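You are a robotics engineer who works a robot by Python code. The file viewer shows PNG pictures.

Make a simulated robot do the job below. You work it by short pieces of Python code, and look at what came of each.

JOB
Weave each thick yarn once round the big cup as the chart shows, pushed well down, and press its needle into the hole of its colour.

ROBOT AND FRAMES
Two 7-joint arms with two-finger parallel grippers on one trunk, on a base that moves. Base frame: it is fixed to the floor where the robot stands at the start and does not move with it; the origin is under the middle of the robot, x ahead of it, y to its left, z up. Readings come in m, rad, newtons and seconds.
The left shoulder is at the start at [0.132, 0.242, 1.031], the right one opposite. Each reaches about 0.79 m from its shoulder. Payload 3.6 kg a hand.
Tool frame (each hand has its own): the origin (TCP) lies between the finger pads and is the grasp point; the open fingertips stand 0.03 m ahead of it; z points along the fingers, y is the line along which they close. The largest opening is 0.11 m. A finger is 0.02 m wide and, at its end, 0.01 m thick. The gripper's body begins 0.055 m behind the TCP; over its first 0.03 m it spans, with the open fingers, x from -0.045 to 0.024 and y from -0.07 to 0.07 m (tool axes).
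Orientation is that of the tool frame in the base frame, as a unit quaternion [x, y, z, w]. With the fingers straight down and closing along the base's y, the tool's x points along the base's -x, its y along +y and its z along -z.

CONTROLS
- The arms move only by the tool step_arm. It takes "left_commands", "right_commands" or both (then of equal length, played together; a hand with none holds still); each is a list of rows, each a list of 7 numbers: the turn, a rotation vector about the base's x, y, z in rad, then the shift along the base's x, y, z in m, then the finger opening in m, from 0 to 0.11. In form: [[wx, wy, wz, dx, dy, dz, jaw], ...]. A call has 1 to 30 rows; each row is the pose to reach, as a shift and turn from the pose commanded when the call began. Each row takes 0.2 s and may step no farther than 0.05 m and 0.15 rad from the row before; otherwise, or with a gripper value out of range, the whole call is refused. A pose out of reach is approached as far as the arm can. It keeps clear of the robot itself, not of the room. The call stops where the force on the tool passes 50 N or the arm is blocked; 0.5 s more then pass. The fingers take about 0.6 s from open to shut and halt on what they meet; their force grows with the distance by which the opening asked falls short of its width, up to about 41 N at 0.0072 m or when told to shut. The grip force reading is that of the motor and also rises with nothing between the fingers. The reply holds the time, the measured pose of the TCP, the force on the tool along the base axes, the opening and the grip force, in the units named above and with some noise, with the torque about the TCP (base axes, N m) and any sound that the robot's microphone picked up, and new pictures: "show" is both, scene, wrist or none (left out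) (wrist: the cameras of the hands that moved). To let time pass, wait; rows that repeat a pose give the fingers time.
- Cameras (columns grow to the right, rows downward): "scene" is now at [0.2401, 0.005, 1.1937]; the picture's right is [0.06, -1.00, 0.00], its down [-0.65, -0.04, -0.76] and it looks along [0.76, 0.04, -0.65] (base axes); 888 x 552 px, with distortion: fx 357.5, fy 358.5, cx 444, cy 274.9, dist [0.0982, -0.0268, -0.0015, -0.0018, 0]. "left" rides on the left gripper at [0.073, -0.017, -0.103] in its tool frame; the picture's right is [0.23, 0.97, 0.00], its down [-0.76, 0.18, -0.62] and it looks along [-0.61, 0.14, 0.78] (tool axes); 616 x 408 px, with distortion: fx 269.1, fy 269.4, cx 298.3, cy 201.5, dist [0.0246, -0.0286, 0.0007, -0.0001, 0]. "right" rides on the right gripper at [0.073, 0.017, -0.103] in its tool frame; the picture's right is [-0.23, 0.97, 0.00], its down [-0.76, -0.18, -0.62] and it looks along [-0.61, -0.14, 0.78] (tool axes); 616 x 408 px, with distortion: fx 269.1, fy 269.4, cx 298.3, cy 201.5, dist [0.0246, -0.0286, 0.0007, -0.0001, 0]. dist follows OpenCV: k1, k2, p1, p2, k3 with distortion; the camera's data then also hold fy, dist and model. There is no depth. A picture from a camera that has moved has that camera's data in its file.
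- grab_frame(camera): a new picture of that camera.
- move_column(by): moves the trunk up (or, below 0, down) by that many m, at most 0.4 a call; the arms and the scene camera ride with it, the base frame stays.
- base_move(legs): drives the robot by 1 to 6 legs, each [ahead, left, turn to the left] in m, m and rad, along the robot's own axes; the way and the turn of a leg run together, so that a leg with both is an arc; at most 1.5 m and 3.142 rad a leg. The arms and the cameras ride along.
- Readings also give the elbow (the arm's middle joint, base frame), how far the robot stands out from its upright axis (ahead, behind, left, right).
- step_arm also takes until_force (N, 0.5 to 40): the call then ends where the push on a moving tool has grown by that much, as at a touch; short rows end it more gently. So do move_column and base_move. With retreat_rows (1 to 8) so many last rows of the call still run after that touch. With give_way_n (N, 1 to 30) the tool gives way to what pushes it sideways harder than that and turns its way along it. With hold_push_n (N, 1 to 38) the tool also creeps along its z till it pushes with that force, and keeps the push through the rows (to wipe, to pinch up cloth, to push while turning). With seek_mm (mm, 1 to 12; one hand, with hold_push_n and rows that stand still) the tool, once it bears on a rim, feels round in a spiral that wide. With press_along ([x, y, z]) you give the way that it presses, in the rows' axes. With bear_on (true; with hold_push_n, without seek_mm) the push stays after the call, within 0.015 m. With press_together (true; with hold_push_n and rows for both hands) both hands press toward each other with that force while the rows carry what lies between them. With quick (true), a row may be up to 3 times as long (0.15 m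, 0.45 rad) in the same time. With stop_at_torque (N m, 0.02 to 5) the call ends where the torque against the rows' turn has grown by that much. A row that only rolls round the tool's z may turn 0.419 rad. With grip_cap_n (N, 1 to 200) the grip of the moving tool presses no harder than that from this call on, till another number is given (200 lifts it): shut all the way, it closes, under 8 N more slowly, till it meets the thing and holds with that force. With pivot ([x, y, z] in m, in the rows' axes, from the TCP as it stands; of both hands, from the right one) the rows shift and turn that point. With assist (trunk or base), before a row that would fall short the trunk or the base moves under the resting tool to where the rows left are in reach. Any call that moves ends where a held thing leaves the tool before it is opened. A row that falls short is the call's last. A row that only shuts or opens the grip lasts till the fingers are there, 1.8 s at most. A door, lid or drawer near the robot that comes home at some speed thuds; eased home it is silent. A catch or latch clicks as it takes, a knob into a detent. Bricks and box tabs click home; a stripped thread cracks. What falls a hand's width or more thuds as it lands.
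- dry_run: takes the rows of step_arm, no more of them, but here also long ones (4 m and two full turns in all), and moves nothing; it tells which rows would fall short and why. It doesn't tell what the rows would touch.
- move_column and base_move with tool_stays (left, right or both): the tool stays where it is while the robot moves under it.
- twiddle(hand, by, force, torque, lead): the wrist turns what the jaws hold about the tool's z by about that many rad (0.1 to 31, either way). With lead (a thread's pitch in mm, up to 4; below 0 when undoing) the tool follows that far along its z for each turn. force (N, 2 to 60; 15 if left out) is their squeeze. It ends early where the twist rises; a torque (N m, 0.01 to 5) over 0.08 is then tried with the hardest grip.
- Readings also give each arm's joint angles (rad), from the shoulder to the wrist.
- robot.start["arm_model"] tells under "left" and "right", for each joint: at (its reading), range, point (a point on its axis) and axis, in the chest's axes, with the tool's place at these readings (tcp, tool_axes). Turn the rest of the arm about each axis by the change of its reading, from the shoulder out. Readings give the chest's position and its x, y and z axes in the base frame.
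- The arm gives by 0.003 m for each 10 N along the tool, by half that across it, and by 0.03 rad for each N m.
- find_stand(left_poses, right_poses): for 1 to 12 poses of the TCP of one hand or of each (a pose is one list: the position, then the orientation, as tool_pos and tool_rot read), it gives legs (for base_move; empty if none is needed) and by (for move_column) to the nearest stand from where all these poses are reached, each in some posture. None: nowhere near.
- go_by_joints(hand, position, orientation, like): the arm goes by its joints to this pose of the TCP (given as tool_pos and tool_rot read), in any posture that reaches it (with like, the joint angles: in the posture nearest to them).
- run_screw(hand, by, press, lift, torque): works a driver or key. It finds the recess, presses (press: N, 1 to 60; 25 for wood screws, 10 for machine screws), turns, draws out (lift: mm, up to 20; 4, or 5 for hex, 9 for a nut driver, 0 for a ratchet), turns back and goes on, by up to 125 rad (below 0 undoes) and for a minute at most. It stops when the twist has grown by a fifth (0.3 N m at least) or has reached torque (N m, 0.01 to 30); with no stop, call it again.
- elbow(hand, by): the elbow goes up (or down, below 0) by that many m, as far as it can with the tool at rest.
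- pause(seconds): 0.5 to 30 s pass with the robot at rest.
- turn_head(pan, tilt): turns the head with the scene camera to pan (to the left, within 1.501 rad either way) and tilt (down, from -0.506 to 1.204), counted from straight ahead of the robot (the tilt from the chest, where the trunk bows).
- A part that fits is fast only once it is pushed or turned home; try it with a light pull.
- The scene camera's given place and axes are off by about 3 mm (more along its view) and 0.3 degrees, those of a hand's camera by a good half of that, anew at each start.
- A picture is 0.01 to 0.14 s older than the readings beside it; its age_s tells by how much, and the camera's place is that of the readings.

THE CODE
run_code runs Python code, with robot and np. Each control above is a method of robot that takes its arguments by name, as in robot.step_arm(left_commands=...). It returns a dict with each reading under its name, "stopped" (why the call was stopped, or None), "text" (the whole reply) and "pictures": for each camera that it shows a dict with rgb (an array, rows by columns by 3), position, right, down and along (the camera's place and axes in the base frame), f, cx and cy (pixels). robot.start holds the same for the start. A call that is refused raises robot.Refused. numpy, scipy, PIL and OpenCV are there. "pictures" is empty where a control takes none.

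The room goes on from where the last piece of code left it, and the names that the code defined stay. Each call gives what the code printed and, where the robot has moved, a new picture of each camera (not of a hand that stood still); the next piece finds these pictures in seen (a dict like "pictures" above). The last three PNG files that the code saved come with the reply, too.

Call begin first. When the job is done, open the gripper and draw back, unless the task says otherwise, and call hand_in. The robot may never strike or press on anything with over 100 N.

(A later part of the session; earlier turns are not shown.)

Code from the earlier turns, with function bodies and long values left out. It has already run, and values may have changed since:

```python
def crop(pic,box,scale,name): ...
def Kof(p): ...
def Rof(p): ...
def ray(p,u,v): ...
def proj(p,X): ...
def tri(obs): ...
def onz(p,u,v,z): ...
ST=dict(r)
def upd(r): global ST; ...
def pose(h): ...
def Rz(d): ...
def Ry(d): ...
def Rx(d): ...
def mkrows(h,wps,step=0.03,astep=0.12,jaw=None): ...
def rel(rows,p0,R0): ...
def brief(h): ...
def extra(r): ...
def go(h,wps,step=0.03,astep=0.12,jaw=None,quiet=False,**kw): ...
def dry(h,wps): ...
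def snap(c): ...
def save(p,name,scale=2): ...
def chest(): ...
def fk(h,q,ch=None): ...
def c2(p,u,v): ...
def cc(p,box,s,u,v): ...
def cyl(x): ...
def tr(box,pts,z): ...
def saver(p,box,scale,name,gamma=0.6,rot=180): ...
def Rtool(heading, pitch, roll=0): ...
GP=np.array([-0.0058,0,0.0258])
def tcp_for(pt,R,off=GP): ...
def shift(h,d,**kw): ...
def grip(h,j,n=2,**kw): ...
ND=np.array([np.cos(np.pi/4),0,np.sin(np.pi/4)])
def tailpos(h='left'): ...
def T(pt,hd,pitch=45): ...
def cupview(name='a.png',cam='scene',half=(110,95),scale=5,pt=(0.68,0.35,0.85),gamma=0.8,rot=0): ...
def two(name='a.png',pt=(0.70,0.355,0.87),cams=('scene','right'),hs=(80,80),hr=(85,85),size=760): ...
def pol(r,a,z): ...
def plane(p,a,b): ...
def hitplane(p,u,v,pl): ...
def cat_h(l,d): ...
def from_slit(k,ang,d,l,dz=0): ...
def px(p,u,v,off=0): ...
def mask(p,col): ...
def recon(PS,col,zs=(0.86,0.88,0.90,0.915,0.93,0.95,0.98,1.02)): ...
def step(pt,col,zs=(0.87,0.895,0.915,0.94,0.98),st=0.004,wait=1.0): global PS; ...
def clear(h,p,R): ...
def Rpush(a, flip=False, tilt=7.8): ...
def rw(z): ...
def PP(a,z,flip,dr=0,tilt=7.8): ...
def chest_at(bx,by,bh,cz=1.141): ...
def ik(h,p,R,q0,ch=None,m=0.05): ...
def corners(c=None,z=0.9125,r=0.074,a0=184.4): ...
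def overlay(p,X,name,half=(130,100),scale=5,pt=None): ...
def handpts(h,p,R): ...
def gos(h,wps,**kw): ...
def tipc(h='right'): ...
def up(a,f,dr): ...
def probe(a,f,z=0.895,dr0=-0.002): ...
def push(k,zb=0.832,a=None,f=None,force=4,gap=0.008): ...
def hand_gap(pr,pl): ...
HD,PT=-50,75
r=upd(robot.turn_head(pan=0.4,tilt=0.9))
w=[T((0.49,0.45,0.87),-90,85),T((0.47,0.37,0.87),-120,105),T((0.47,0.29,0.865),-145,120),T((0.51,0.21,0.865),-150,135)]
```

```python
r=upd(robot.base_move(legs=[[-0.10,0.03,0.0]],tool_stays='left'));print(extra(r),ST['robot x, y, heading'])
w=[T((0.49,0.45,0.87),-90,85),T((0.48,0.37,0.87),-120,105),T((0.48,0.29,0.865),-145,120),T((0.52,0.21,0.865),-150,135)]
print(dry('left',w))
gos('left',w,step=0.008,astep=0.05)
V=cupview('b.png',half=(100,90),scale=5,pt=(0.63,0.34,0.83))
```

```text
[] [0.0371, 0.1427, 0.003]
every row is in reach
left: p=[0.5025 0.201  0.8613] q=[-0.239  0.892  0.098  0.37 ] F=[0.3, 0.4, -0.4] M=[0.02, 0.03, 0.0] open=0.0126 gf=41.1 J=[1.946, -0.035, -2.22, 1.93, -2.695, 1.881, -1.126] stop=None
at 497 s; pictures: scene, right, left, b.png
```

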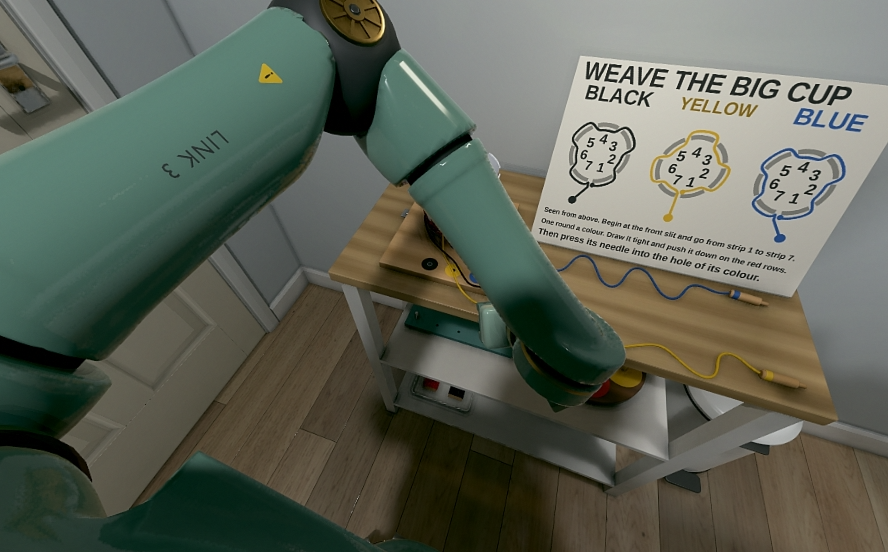

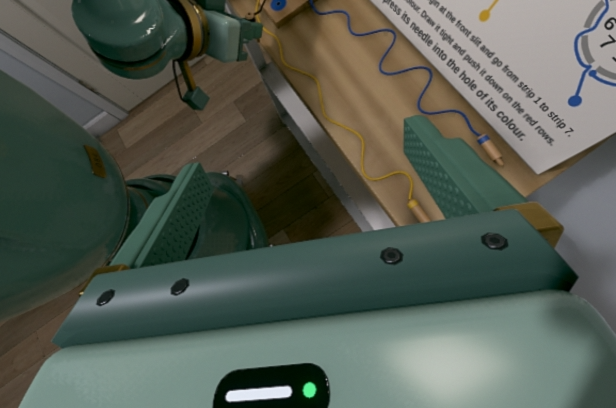

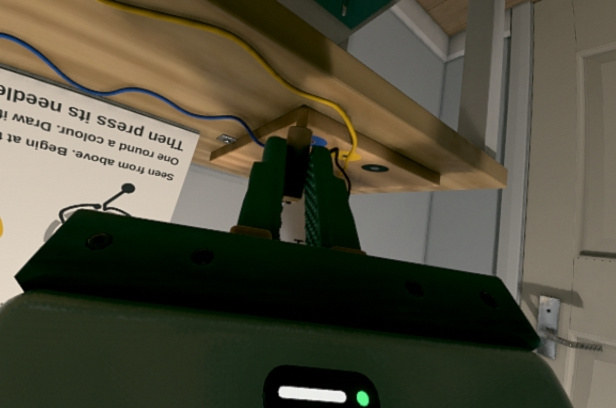

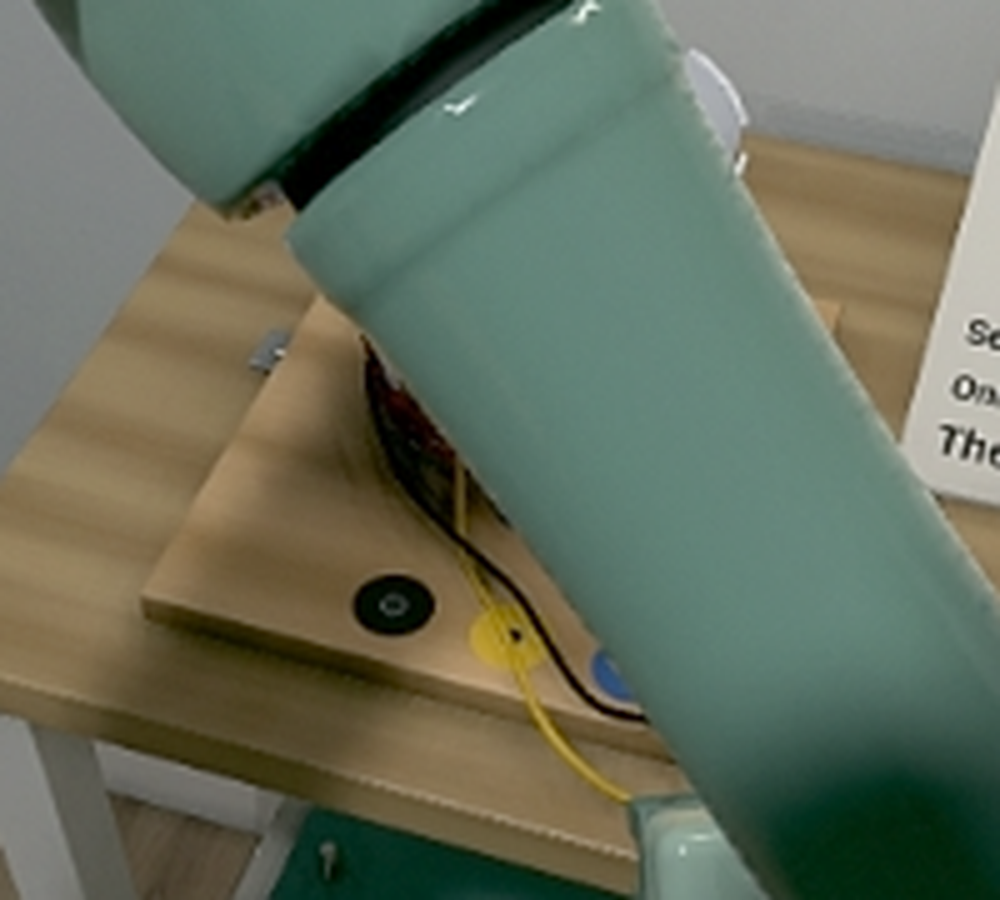

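```python
gos('right',[((0.66,0.02,1.02),Rtool(90,35)),((0.66,0.10,0.97),Rtool(105,15))],step=0.02,quiet=True)
HD,PT=-160,135
gos('left',[T((0.505,0.28,0.875),HD,PT),T((0.51,0.35,0.88),HD,PT)],step=0.006,astep=0.05)
def front(name='a.png',pt=(0.61,0.35,0.83)): return two(name,pt=pt,hs=(75,75),hr=(95,95))
PS=front()
```

```text
NOT MOVED: left hand would fall short: row 2 (row 2: joint 3, 5 at its end (1 is at the shoulder); short by 0.019 m and 0.0 rad; another posture of the arm reaches the last pose; with assist the robot looks for a place from which the rows are in reach)
Traceback (most recent call last):
  File "code82", line 4, in <module>
    gos('left',[T((0.505,0.28,0.875),HD,PT),T((0.51,0.35,0.88),HD,PT)],step=0.006,astep=0.05)
    ~~~^^^^^^^^^^^^^^^^^^^^^^^^^^^^^^^^^^^^^^^^^^^^^^^^^^^^^^^^^^^^^^^^^^^^^^^^^^^^^^^^^^^^^^
  File "code70", line 11, in gos
    if r is None: raise RuntimeError('move refused by own check')
                  ^^^^^^^^^^^^^^^^^^^^^^^^^^^^^^^^^^^^^^^^^^^^^^^
RuntimeError: move refused by own check
at 501 s; pictures: scene, right
```

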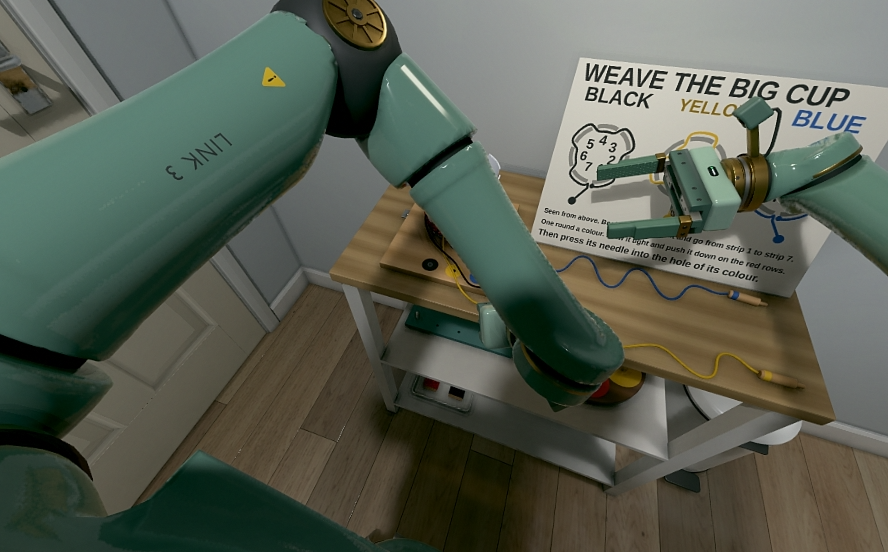

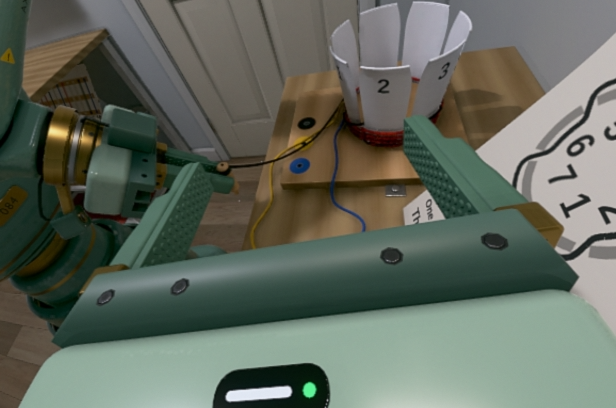

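```python
HK=np.array([0.5785,0.3607,0.797]);HY=np.array([0.5818,0.3162,0.797]);HB=np.array([0.5848,0.2712,0.797])
for hd in (-130,-150,-165,-180,-195,-210):
    w=[T((0.53,0.28,0.875),(hd-150)/2,135),T((0.54,0.35,0.885),hd,135),T(HK+[0,0,0.07],hd,135),T(HK+[0,0,0.04],hd,135)]
    print(hd,dry('left',w)[:130])
    print(np.round(ik('left',*w[-1],np.array(ST['left_joint angles']))[0],2))
```

```text
-130 every row is in reach
[ 1.89  0.28 -2.32  1.79 -2.68  1.78 -1.12]
-150 every row is in reach
[ 2.01  0.31 -2.5   1.98 -2.81  1.51 -1.05]
-165 left hand would fall short: row 2, 3, 4 (row 2: joint 3, 5 at its end (1 is at the shoulder); short by 0.02 m and 0.035 rad; anoth
[ 2.05  0.42 -2.52  2.03 -2.81  1.3  -1.21]
-180 left hand would fall short: row 2, 3, 4 (row 2: joint 3, 5 at its end (1 is at the shoulder); short by 0.058 m and 0.209 rad; anot
[ 2.07  0.59 -2.52  2.06 -2.81  1.03 -1.43]
-195 left hand would fall short: row 1, 2, 3, 4 (row 1: joint 3, 5 at its end (1 is at the shoulder); short by 0.003 m and 0.017 rad; a
[ 1.2   1.05 -1.46  2.06 -2.81  0.99 -2.41]
-210 left hand would fall short: row 2, 3, 4, 5, 6 (row 2: joint 3, 5 at its end (1 is at the shoulder); short by 0.018 m and 0.122 rad
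[ 1.56  1.08 -1.93  2.03 -2.81  0.64 -2.27]
at 501 s; pictures: scene
```

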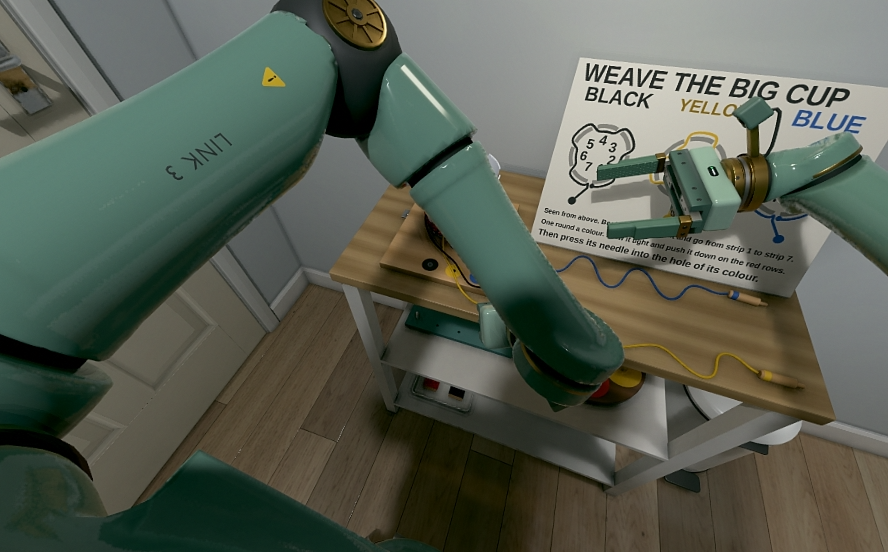

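```python
HD,PT=-135,135
def front(name='a.png',pt=(0.61,0.35,0.83)): return two(name,pt=pt,hs=(75,75),hr=(95,95))
gos('left',[T((0.515,0.28,0.875),-140,135),T((0.515,0.36,0.885),HD,PT)],step=0.006,astep=0.05)
PS=front()
```

```text
left: p=[0.4965 0.342  0.8832] q=[-0.352  0.855  0.145  0.352] F=[0.6, 0.1, -0.6] M=[-0.04, -0.01, -0.03] open=0.0126 gf=41.3 J=[2.049, 0.325, -2.332, 2.162, -2.716, 1.901, -1.042] stop=None
at 507 s; pictures: scene, left, a.png
```

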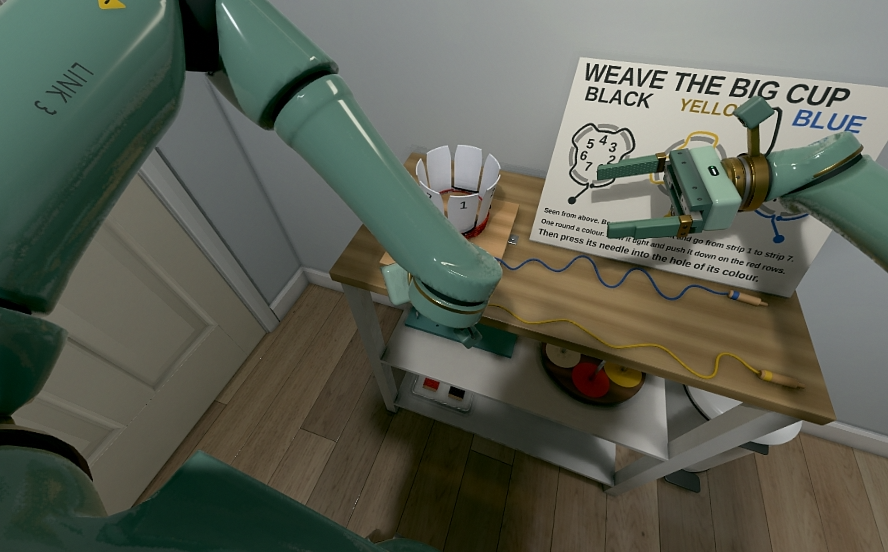

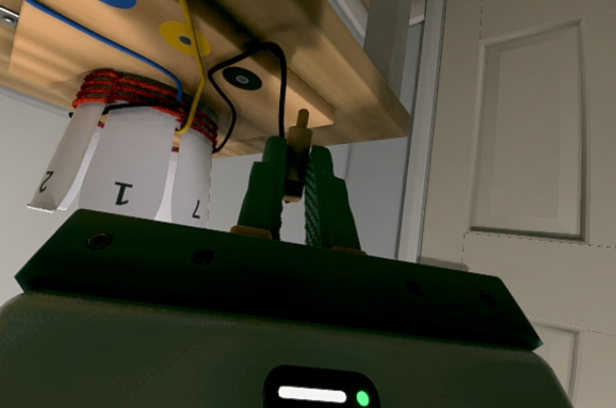

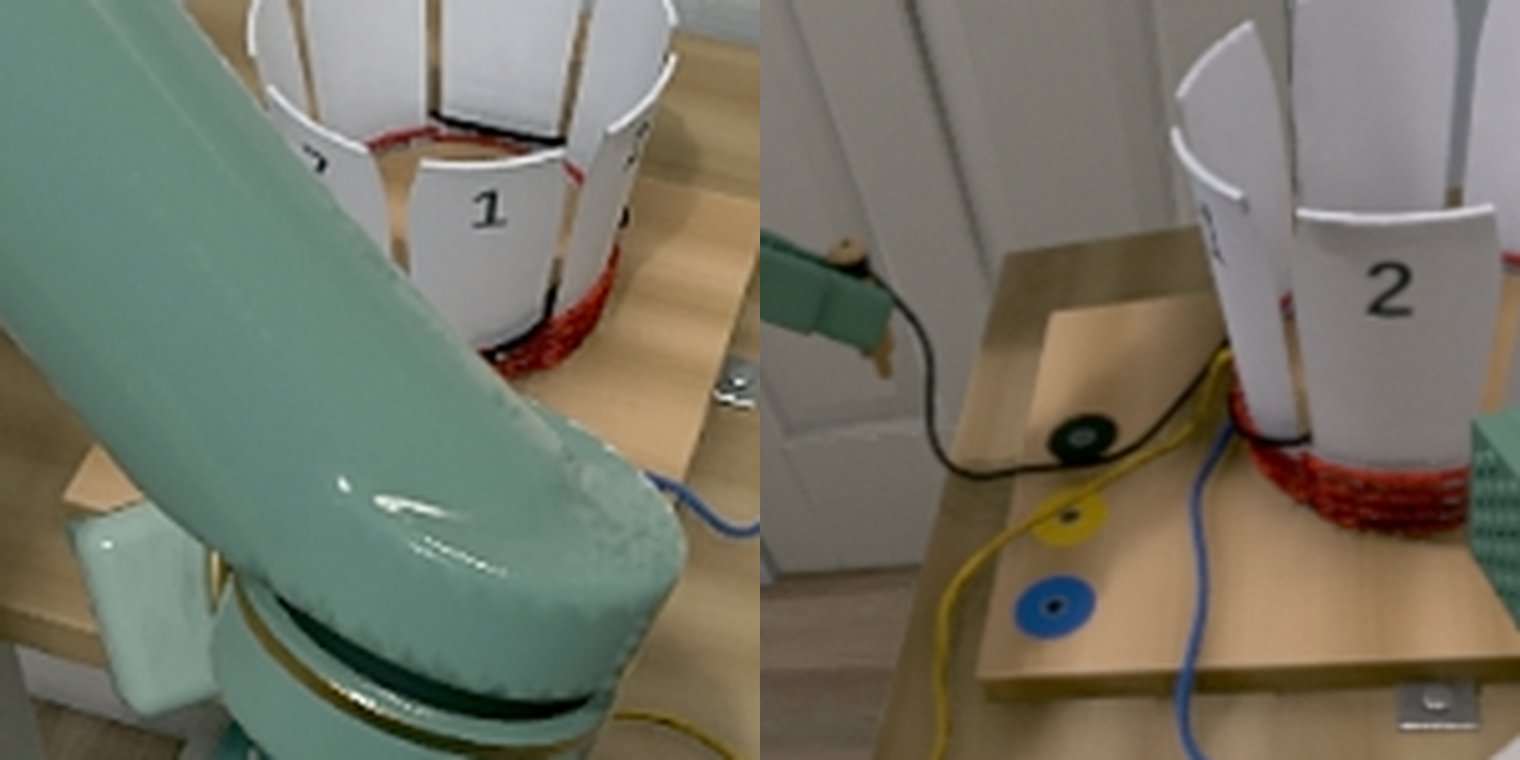

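```python
gos('left',[T((0.525,0.42,0.872),HD,PT),T((0.565,0.42,0.868),HD,PT),T((0.578,0.385,0.868),HD,PT)],step=0.005,astep=0.05)
I1=snap('left');saver(I1,(200,40,420,220),5,'b.png',gamma=0.6)
PS=front()
```

```text
left: p=[0.5634 0.3692 0.8639] q=[-0.357  0.851  0.148  0.355] F=[-0.2, 0.1, 0.0] M=[-0.01, 0.01, 0.03] open=0.0126 gf=41.2 J=[2.004, 0.384, -2.356, 1.937, -2.71, 1.735, -1.152] stop=None
at 514 s; pictures: scene, left, b.png, a.png
```

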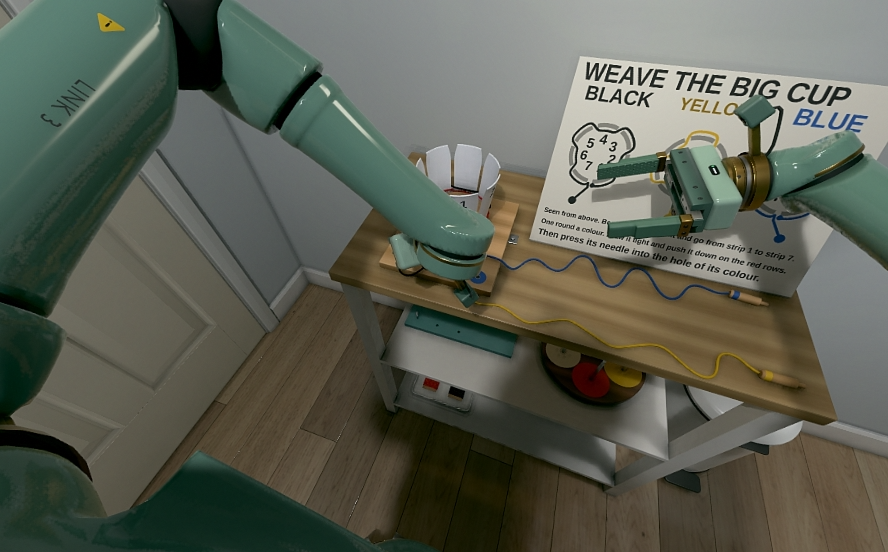

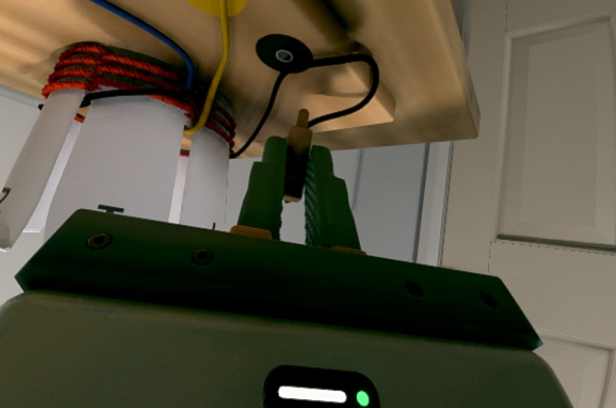

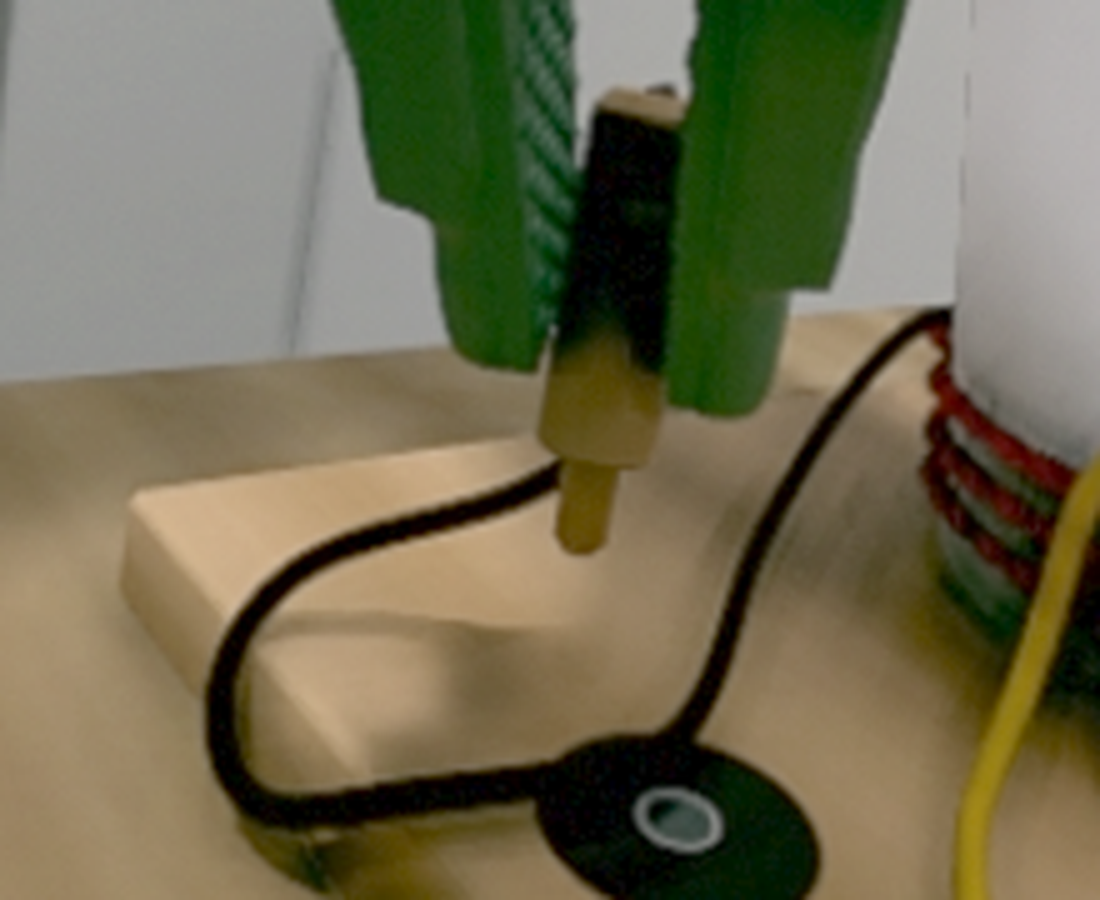

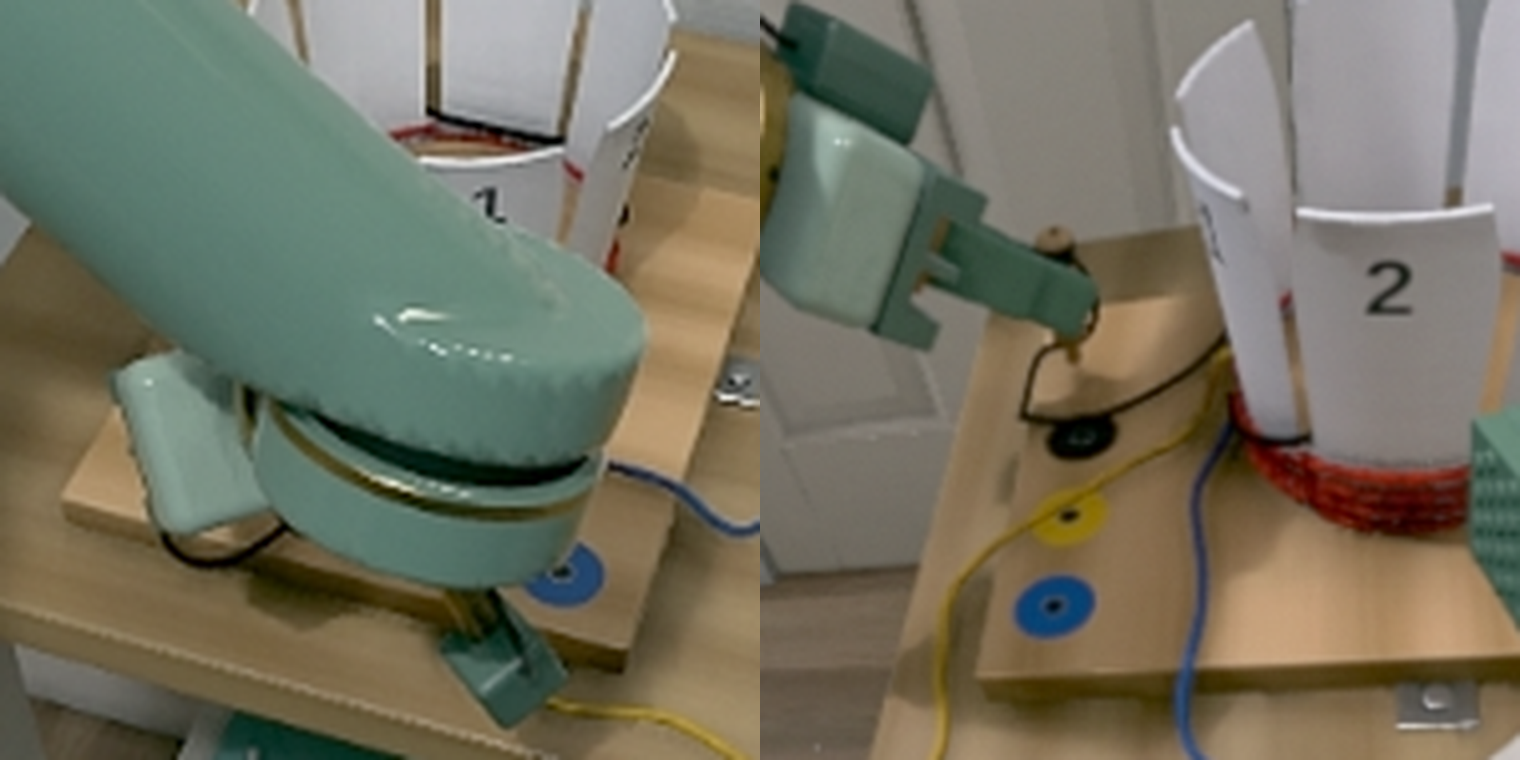

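```python
def rpx(p,box,s,u,v):  # picture saved turned by 180 deg
    W=(box[2]-box[0])*s;H=(box[3]-box[1])*s;return cc(p,box,s,W-u,H-v)
bI=(200,40,420,220)
p,R=pose('left')
def needle_pt(ob,p,R):
    o,d=ray(*ob);nn=R.apply([ND[2],0,-ND[0]]);g=p+R.apply(GP);X=o+d*((g-o)@nn)/(d@nn);return X,R.inv().apply(X-p)
for n,(u,v) in dict(tip=(580,555),sh=(590,455),tail=(645,100)).items(): print(n,needle_pt(rpx(I1,bI,5,u,v),p,R))
X,e=tri([rpx(I1,bI,5,580,555),px(PS[1],1076,364,760)]);print('tip tri',X,R.inv().apply(X-p),e)
X,e=tri([rpx(I1,bI,5,645,100),px(PS[1],1054,236,760)]);print('tail tri',X,R.inv().apply(X-p),e)
print('hole',tri([rpx(I1,bI,5,678,820),px(PS[1],1081,437,760)]),onz(*rpx(I1,bI,5,678,820),0.797))
print(onz(*rpx(I1,bI,5,635,812),0.797),onz(*rpx(I1,bI,5,722,828),0.797))
```

```text
tip (array([0.58  , 0.3845, 0.8135]), array([ 0.0199, -0.001 ,  0.0515]))
sh (array([0.5794, 0.385 , 0.8255]), array([ 0.0114, -0.0003,  0.043 ]))
tail (array([0.579 , 0.3852, 0.8669]), array([-0.0178,  0.0002,  0.0138]))
tip tri [0.5766 0.3809 0.8171] [ 0.0208 -0.0011  0.0454] [array([0.4, 2.1]), array([0.1, 0.8])]
tail tri [0.5783 0.3849 0.8676] [-0.0179  0.0004  0.0128] [array([0.4, 1.2]), array([0.2, 0.6])]
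hole (array([0.5784, 0.3603, 0.7986]), [array([0.4, 2.3]), array([-0.1,  0.7])]) [0.5791 0.3604 0.797 ]
[0.5757 0.3632 0.797 ] [0.5827 0.3576 0.797 ]
at 514 s; pictures: none, as the robot has not moved
```

```python
TIP=np.array([0.0202,-0.001,0.0505])
def TP(pt,hd=None,pitch=None):
    R=Rtool(HD if hd is None else hd,PT if pitch is None else pitch);return (np.array(pt,float)-R.apply(TIP),R)
def tippos():
    p,R=pose('left');return p+R.apply(TIP)
go('left',[TP((0.572,0.388,0.806))],step=0.004,quiet=True)
go('left',[TP((0.572,0.388,0.793))],step=0.001,until_force=2.5);print(tippos())
shift('left',[0,0,0.0015],quiet=True);zt=tippos()[2];print(zt)
I1=snap('left');saver(I1,bI,5,'b.png',gamma=0.6)
PS=front()
```

```text
left: p=[0.5564 0.3729 0.8452] q=[-0.352  0.854  0.147  0.355] F=[-0.1, 1.0, -0.7] M=[0.04, 0.01, -0.02] open=0.0126 gf=41.0 J=[1.963, 0.382, -2.382, 1.937, -2.752, 1.721, -1.114] stop=None
[0.5724 0.3874 0.7953]
0.7963708648813913
at 518 s; pictures: scene, left, b.png, a.png
```

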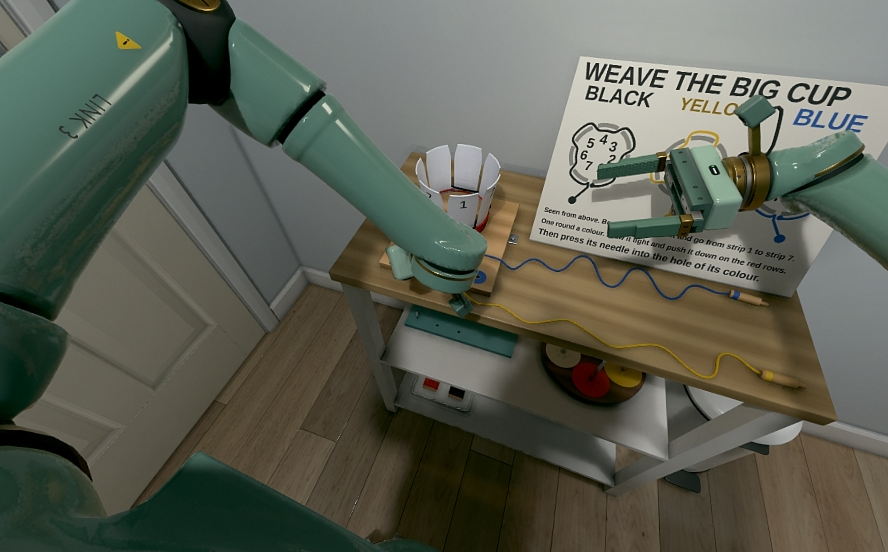

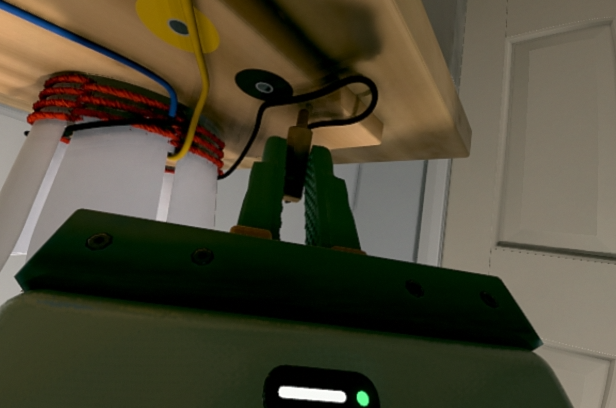

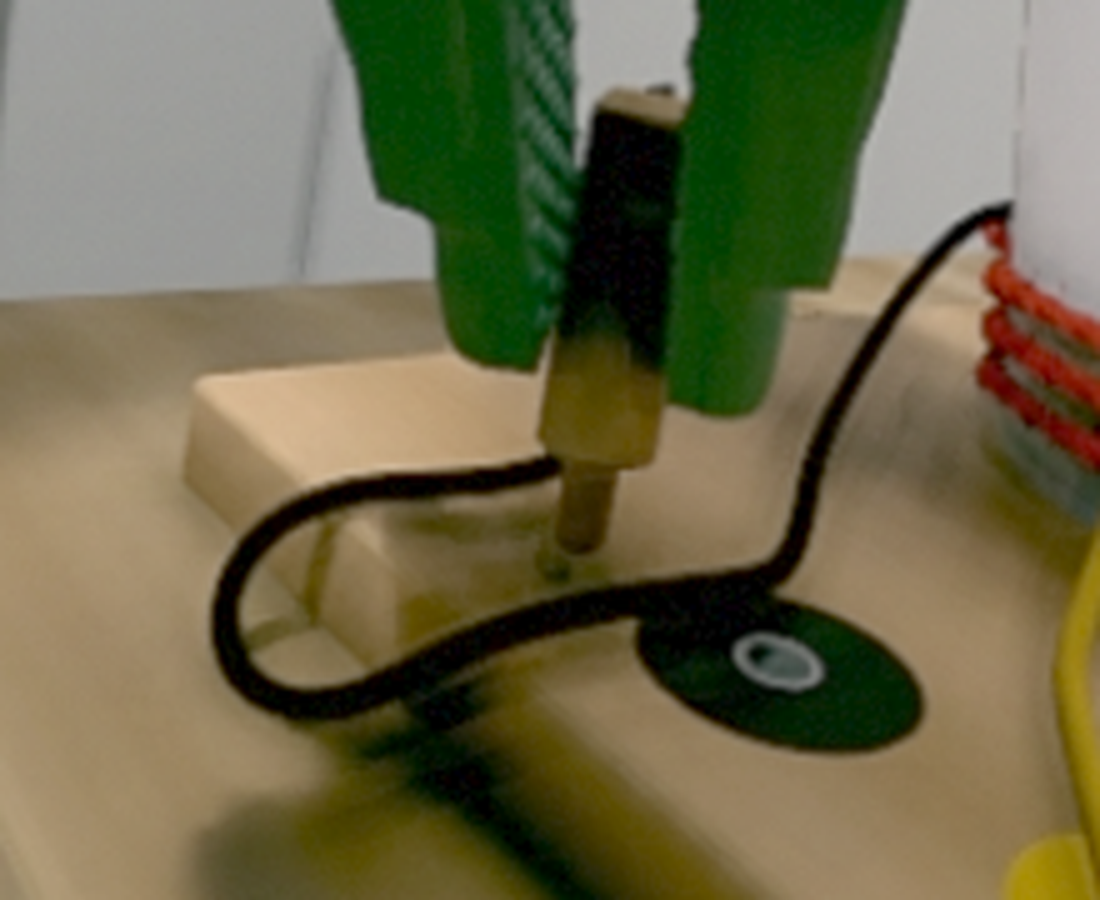

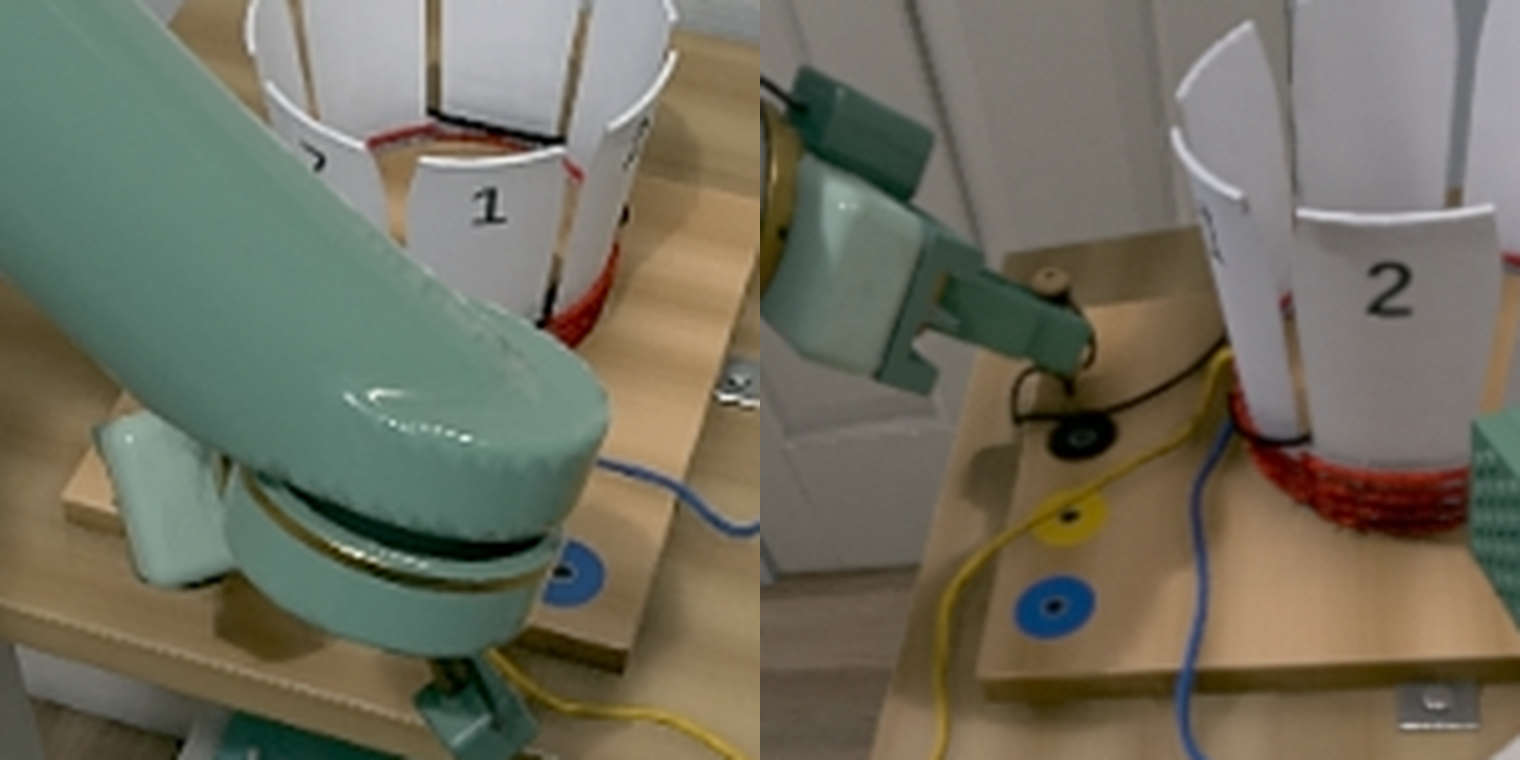

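```python
go('left',[TP((0.572,0.388,0.786))],step=0.001,until_force=2.5);print(tippos())
shift('left',[0,0,0.001],quiet=True);zt=tippos()[2];print(zt,ST['left_ft_force'])
I1=snap('left');saver(I1,bI,5,'b.png',gamma=0.6)
```

```text
["stopped in row 5 (left hand): the force on the tool changed by as much as was asked; the commanded pose now lies on the row's line, as far along as the tool got"]
left: p=[0.5559 0.3745 0.8444] q=[-0.352  0.853  0.147  0.356] F=[0.4, 0.7, 2.4] M=[0.06, -0.04, 0.0] open=0.0126 gf=41.1 J=[1.962, 0.38, -2.384, 1.939, -2.756, 1.723, -1.11] stop=stopped in row 5 (left hand): the force on the tool changed by as much as was asked; the commanded pose now lies on the row's line, as far along as the tool got
[0.572  0.3891 0.7945]
0.7945433714693493 [0.6, 0.1, 0.4]
at 520 s; pictures: scene, b.png
```

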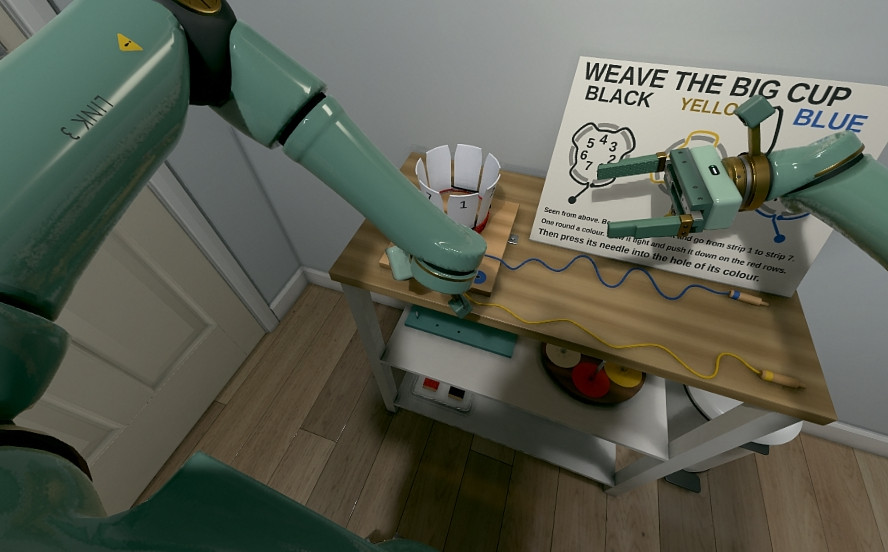

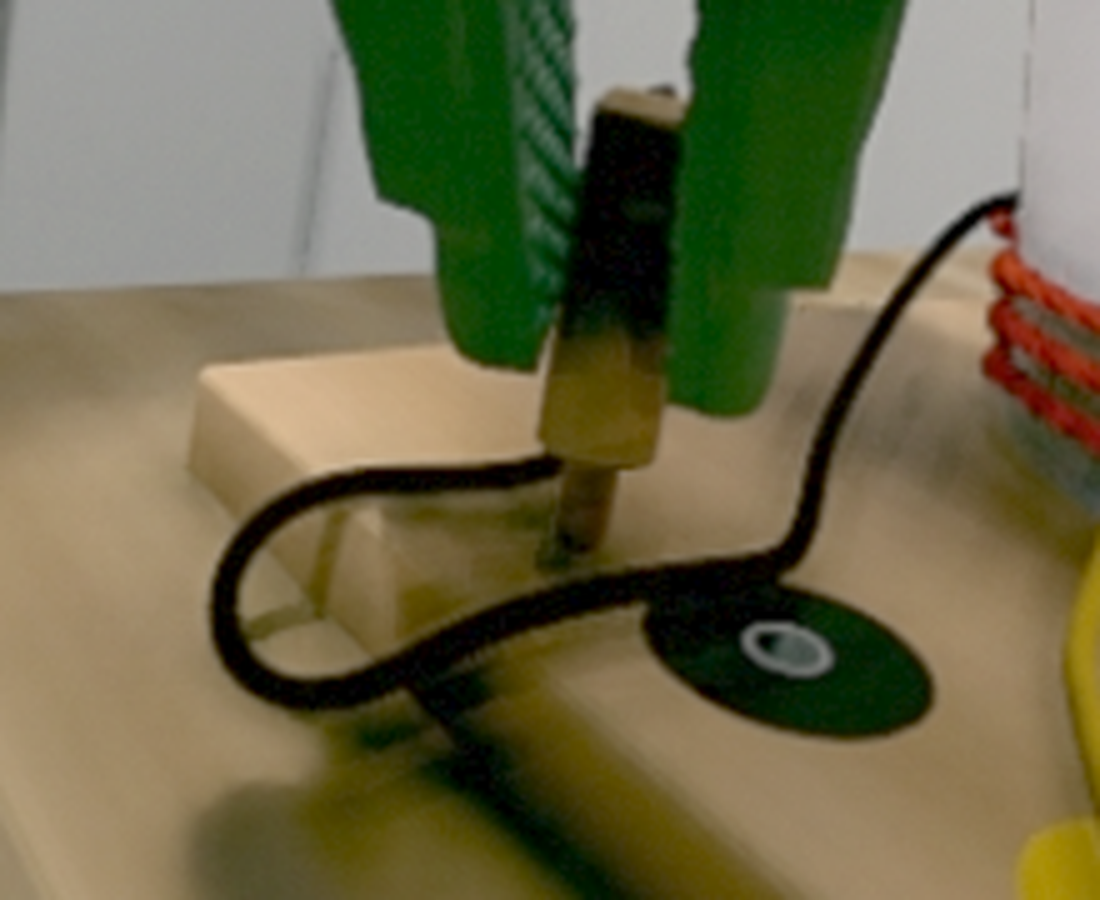

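```python
a=onz(*rpx(I1,bI,5,583,551),0.7955);hh=onz(*rpx(I1,bI,5,787,650),0.795);print(a,hh,tippos())
hole=tippos()+(hh-a);print('hole in tip terms',hole)
p0=tippos()
go('left',[TP((0.584,0.372,p0[2]+0.0006)),TP((0.590,0.345,p0[2]+0.0006))],step=0.002,until_force=3)
I1=snap('left');saver(I1,bI,5,'b.png',gamma=0.6)
PS=front()
```

```text
[0.5724 0.3862 0.7955] [0.5819 0.3624 0.795 ] [0.5723 0.389  0.7945]
hole in tip terms [0.5818 0.3652 0.794 ]
left: p=[0.5741 0.3308 0.8463] q=[-0.353  0.853  0.146  0.355] F=[-0.5, -0.1, 0.5] M=[0.0, -0.01, 0.0] open=0.0126 gf=41.1 J=[1.932, 0.262, -2.325, 1.813, -2.679, 1.735, -1.15] stop=None
at 525 s; pictures: scene, left, b.png, a.png
```

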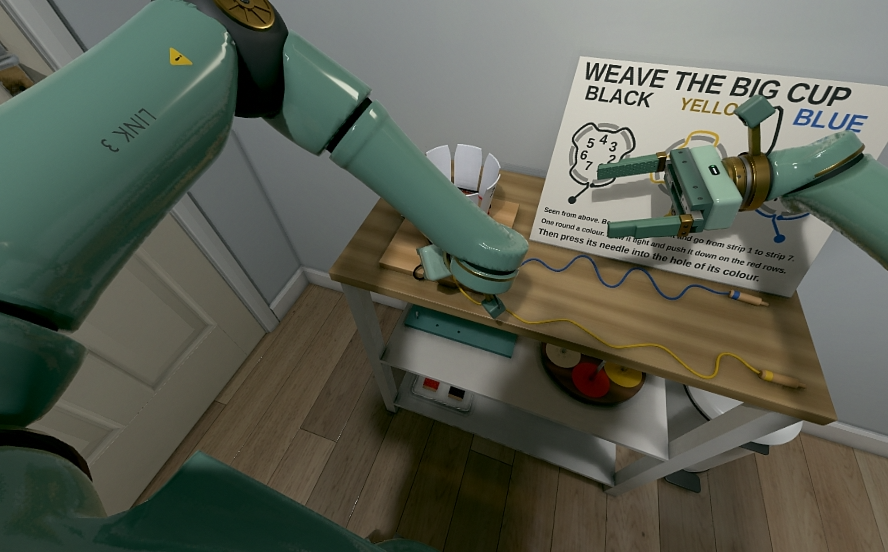

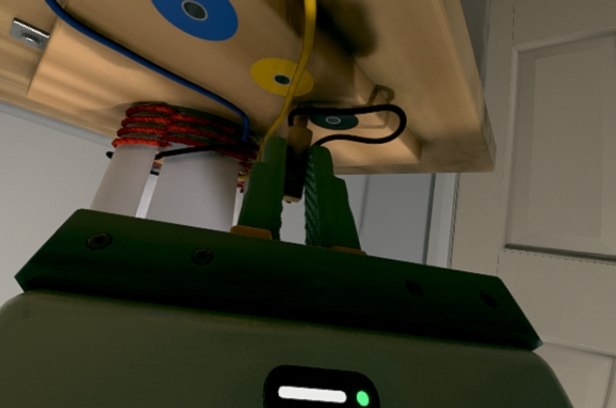

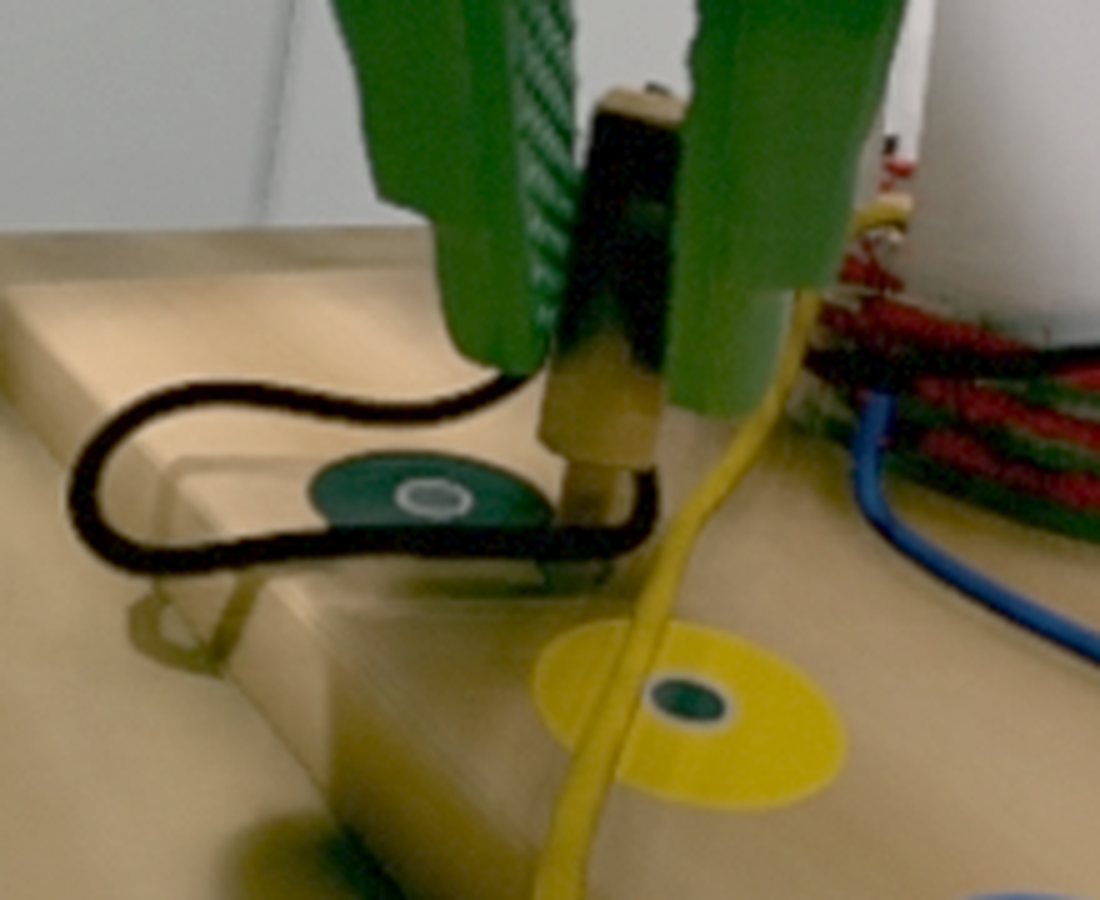

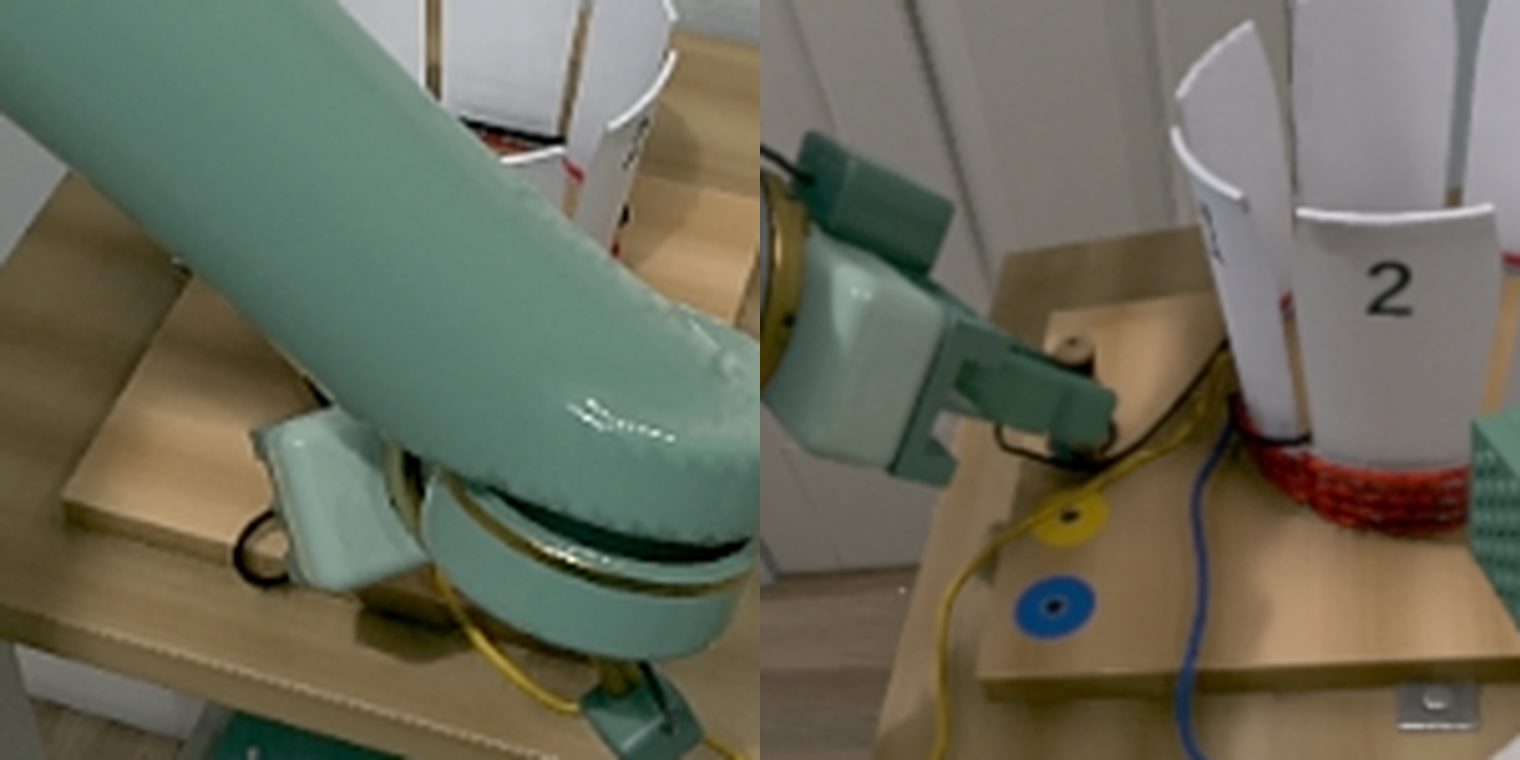

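```python
go('left',[TP((0.5815,0.3640,0.7965))],step=0.002,until_force=3)
I1=snap('left');bJ=(260,70,350,160);saver(I1,bJ,11,'b.png',gamma=0.6);print(tippos())
saver(snap('left'),bI,5,'a.png',gamma=0.6)
```

```text
left: p=[0.5648 0.3489 0.846 ] q=[-0.358  0.852  0.148  0.353] F=[0.4, 1.2, 0.1] M=[-0.03, -0.01, 0.01] open=0.0126 gf=40.7 J=[1.95, 0.311, -2.351, 1.869, -2.7, 1.731, -1.126] stop=None
[0.5805 0.3635 0.796 ]
at 528 s; pictures: scene, left, b.png, a.png
```

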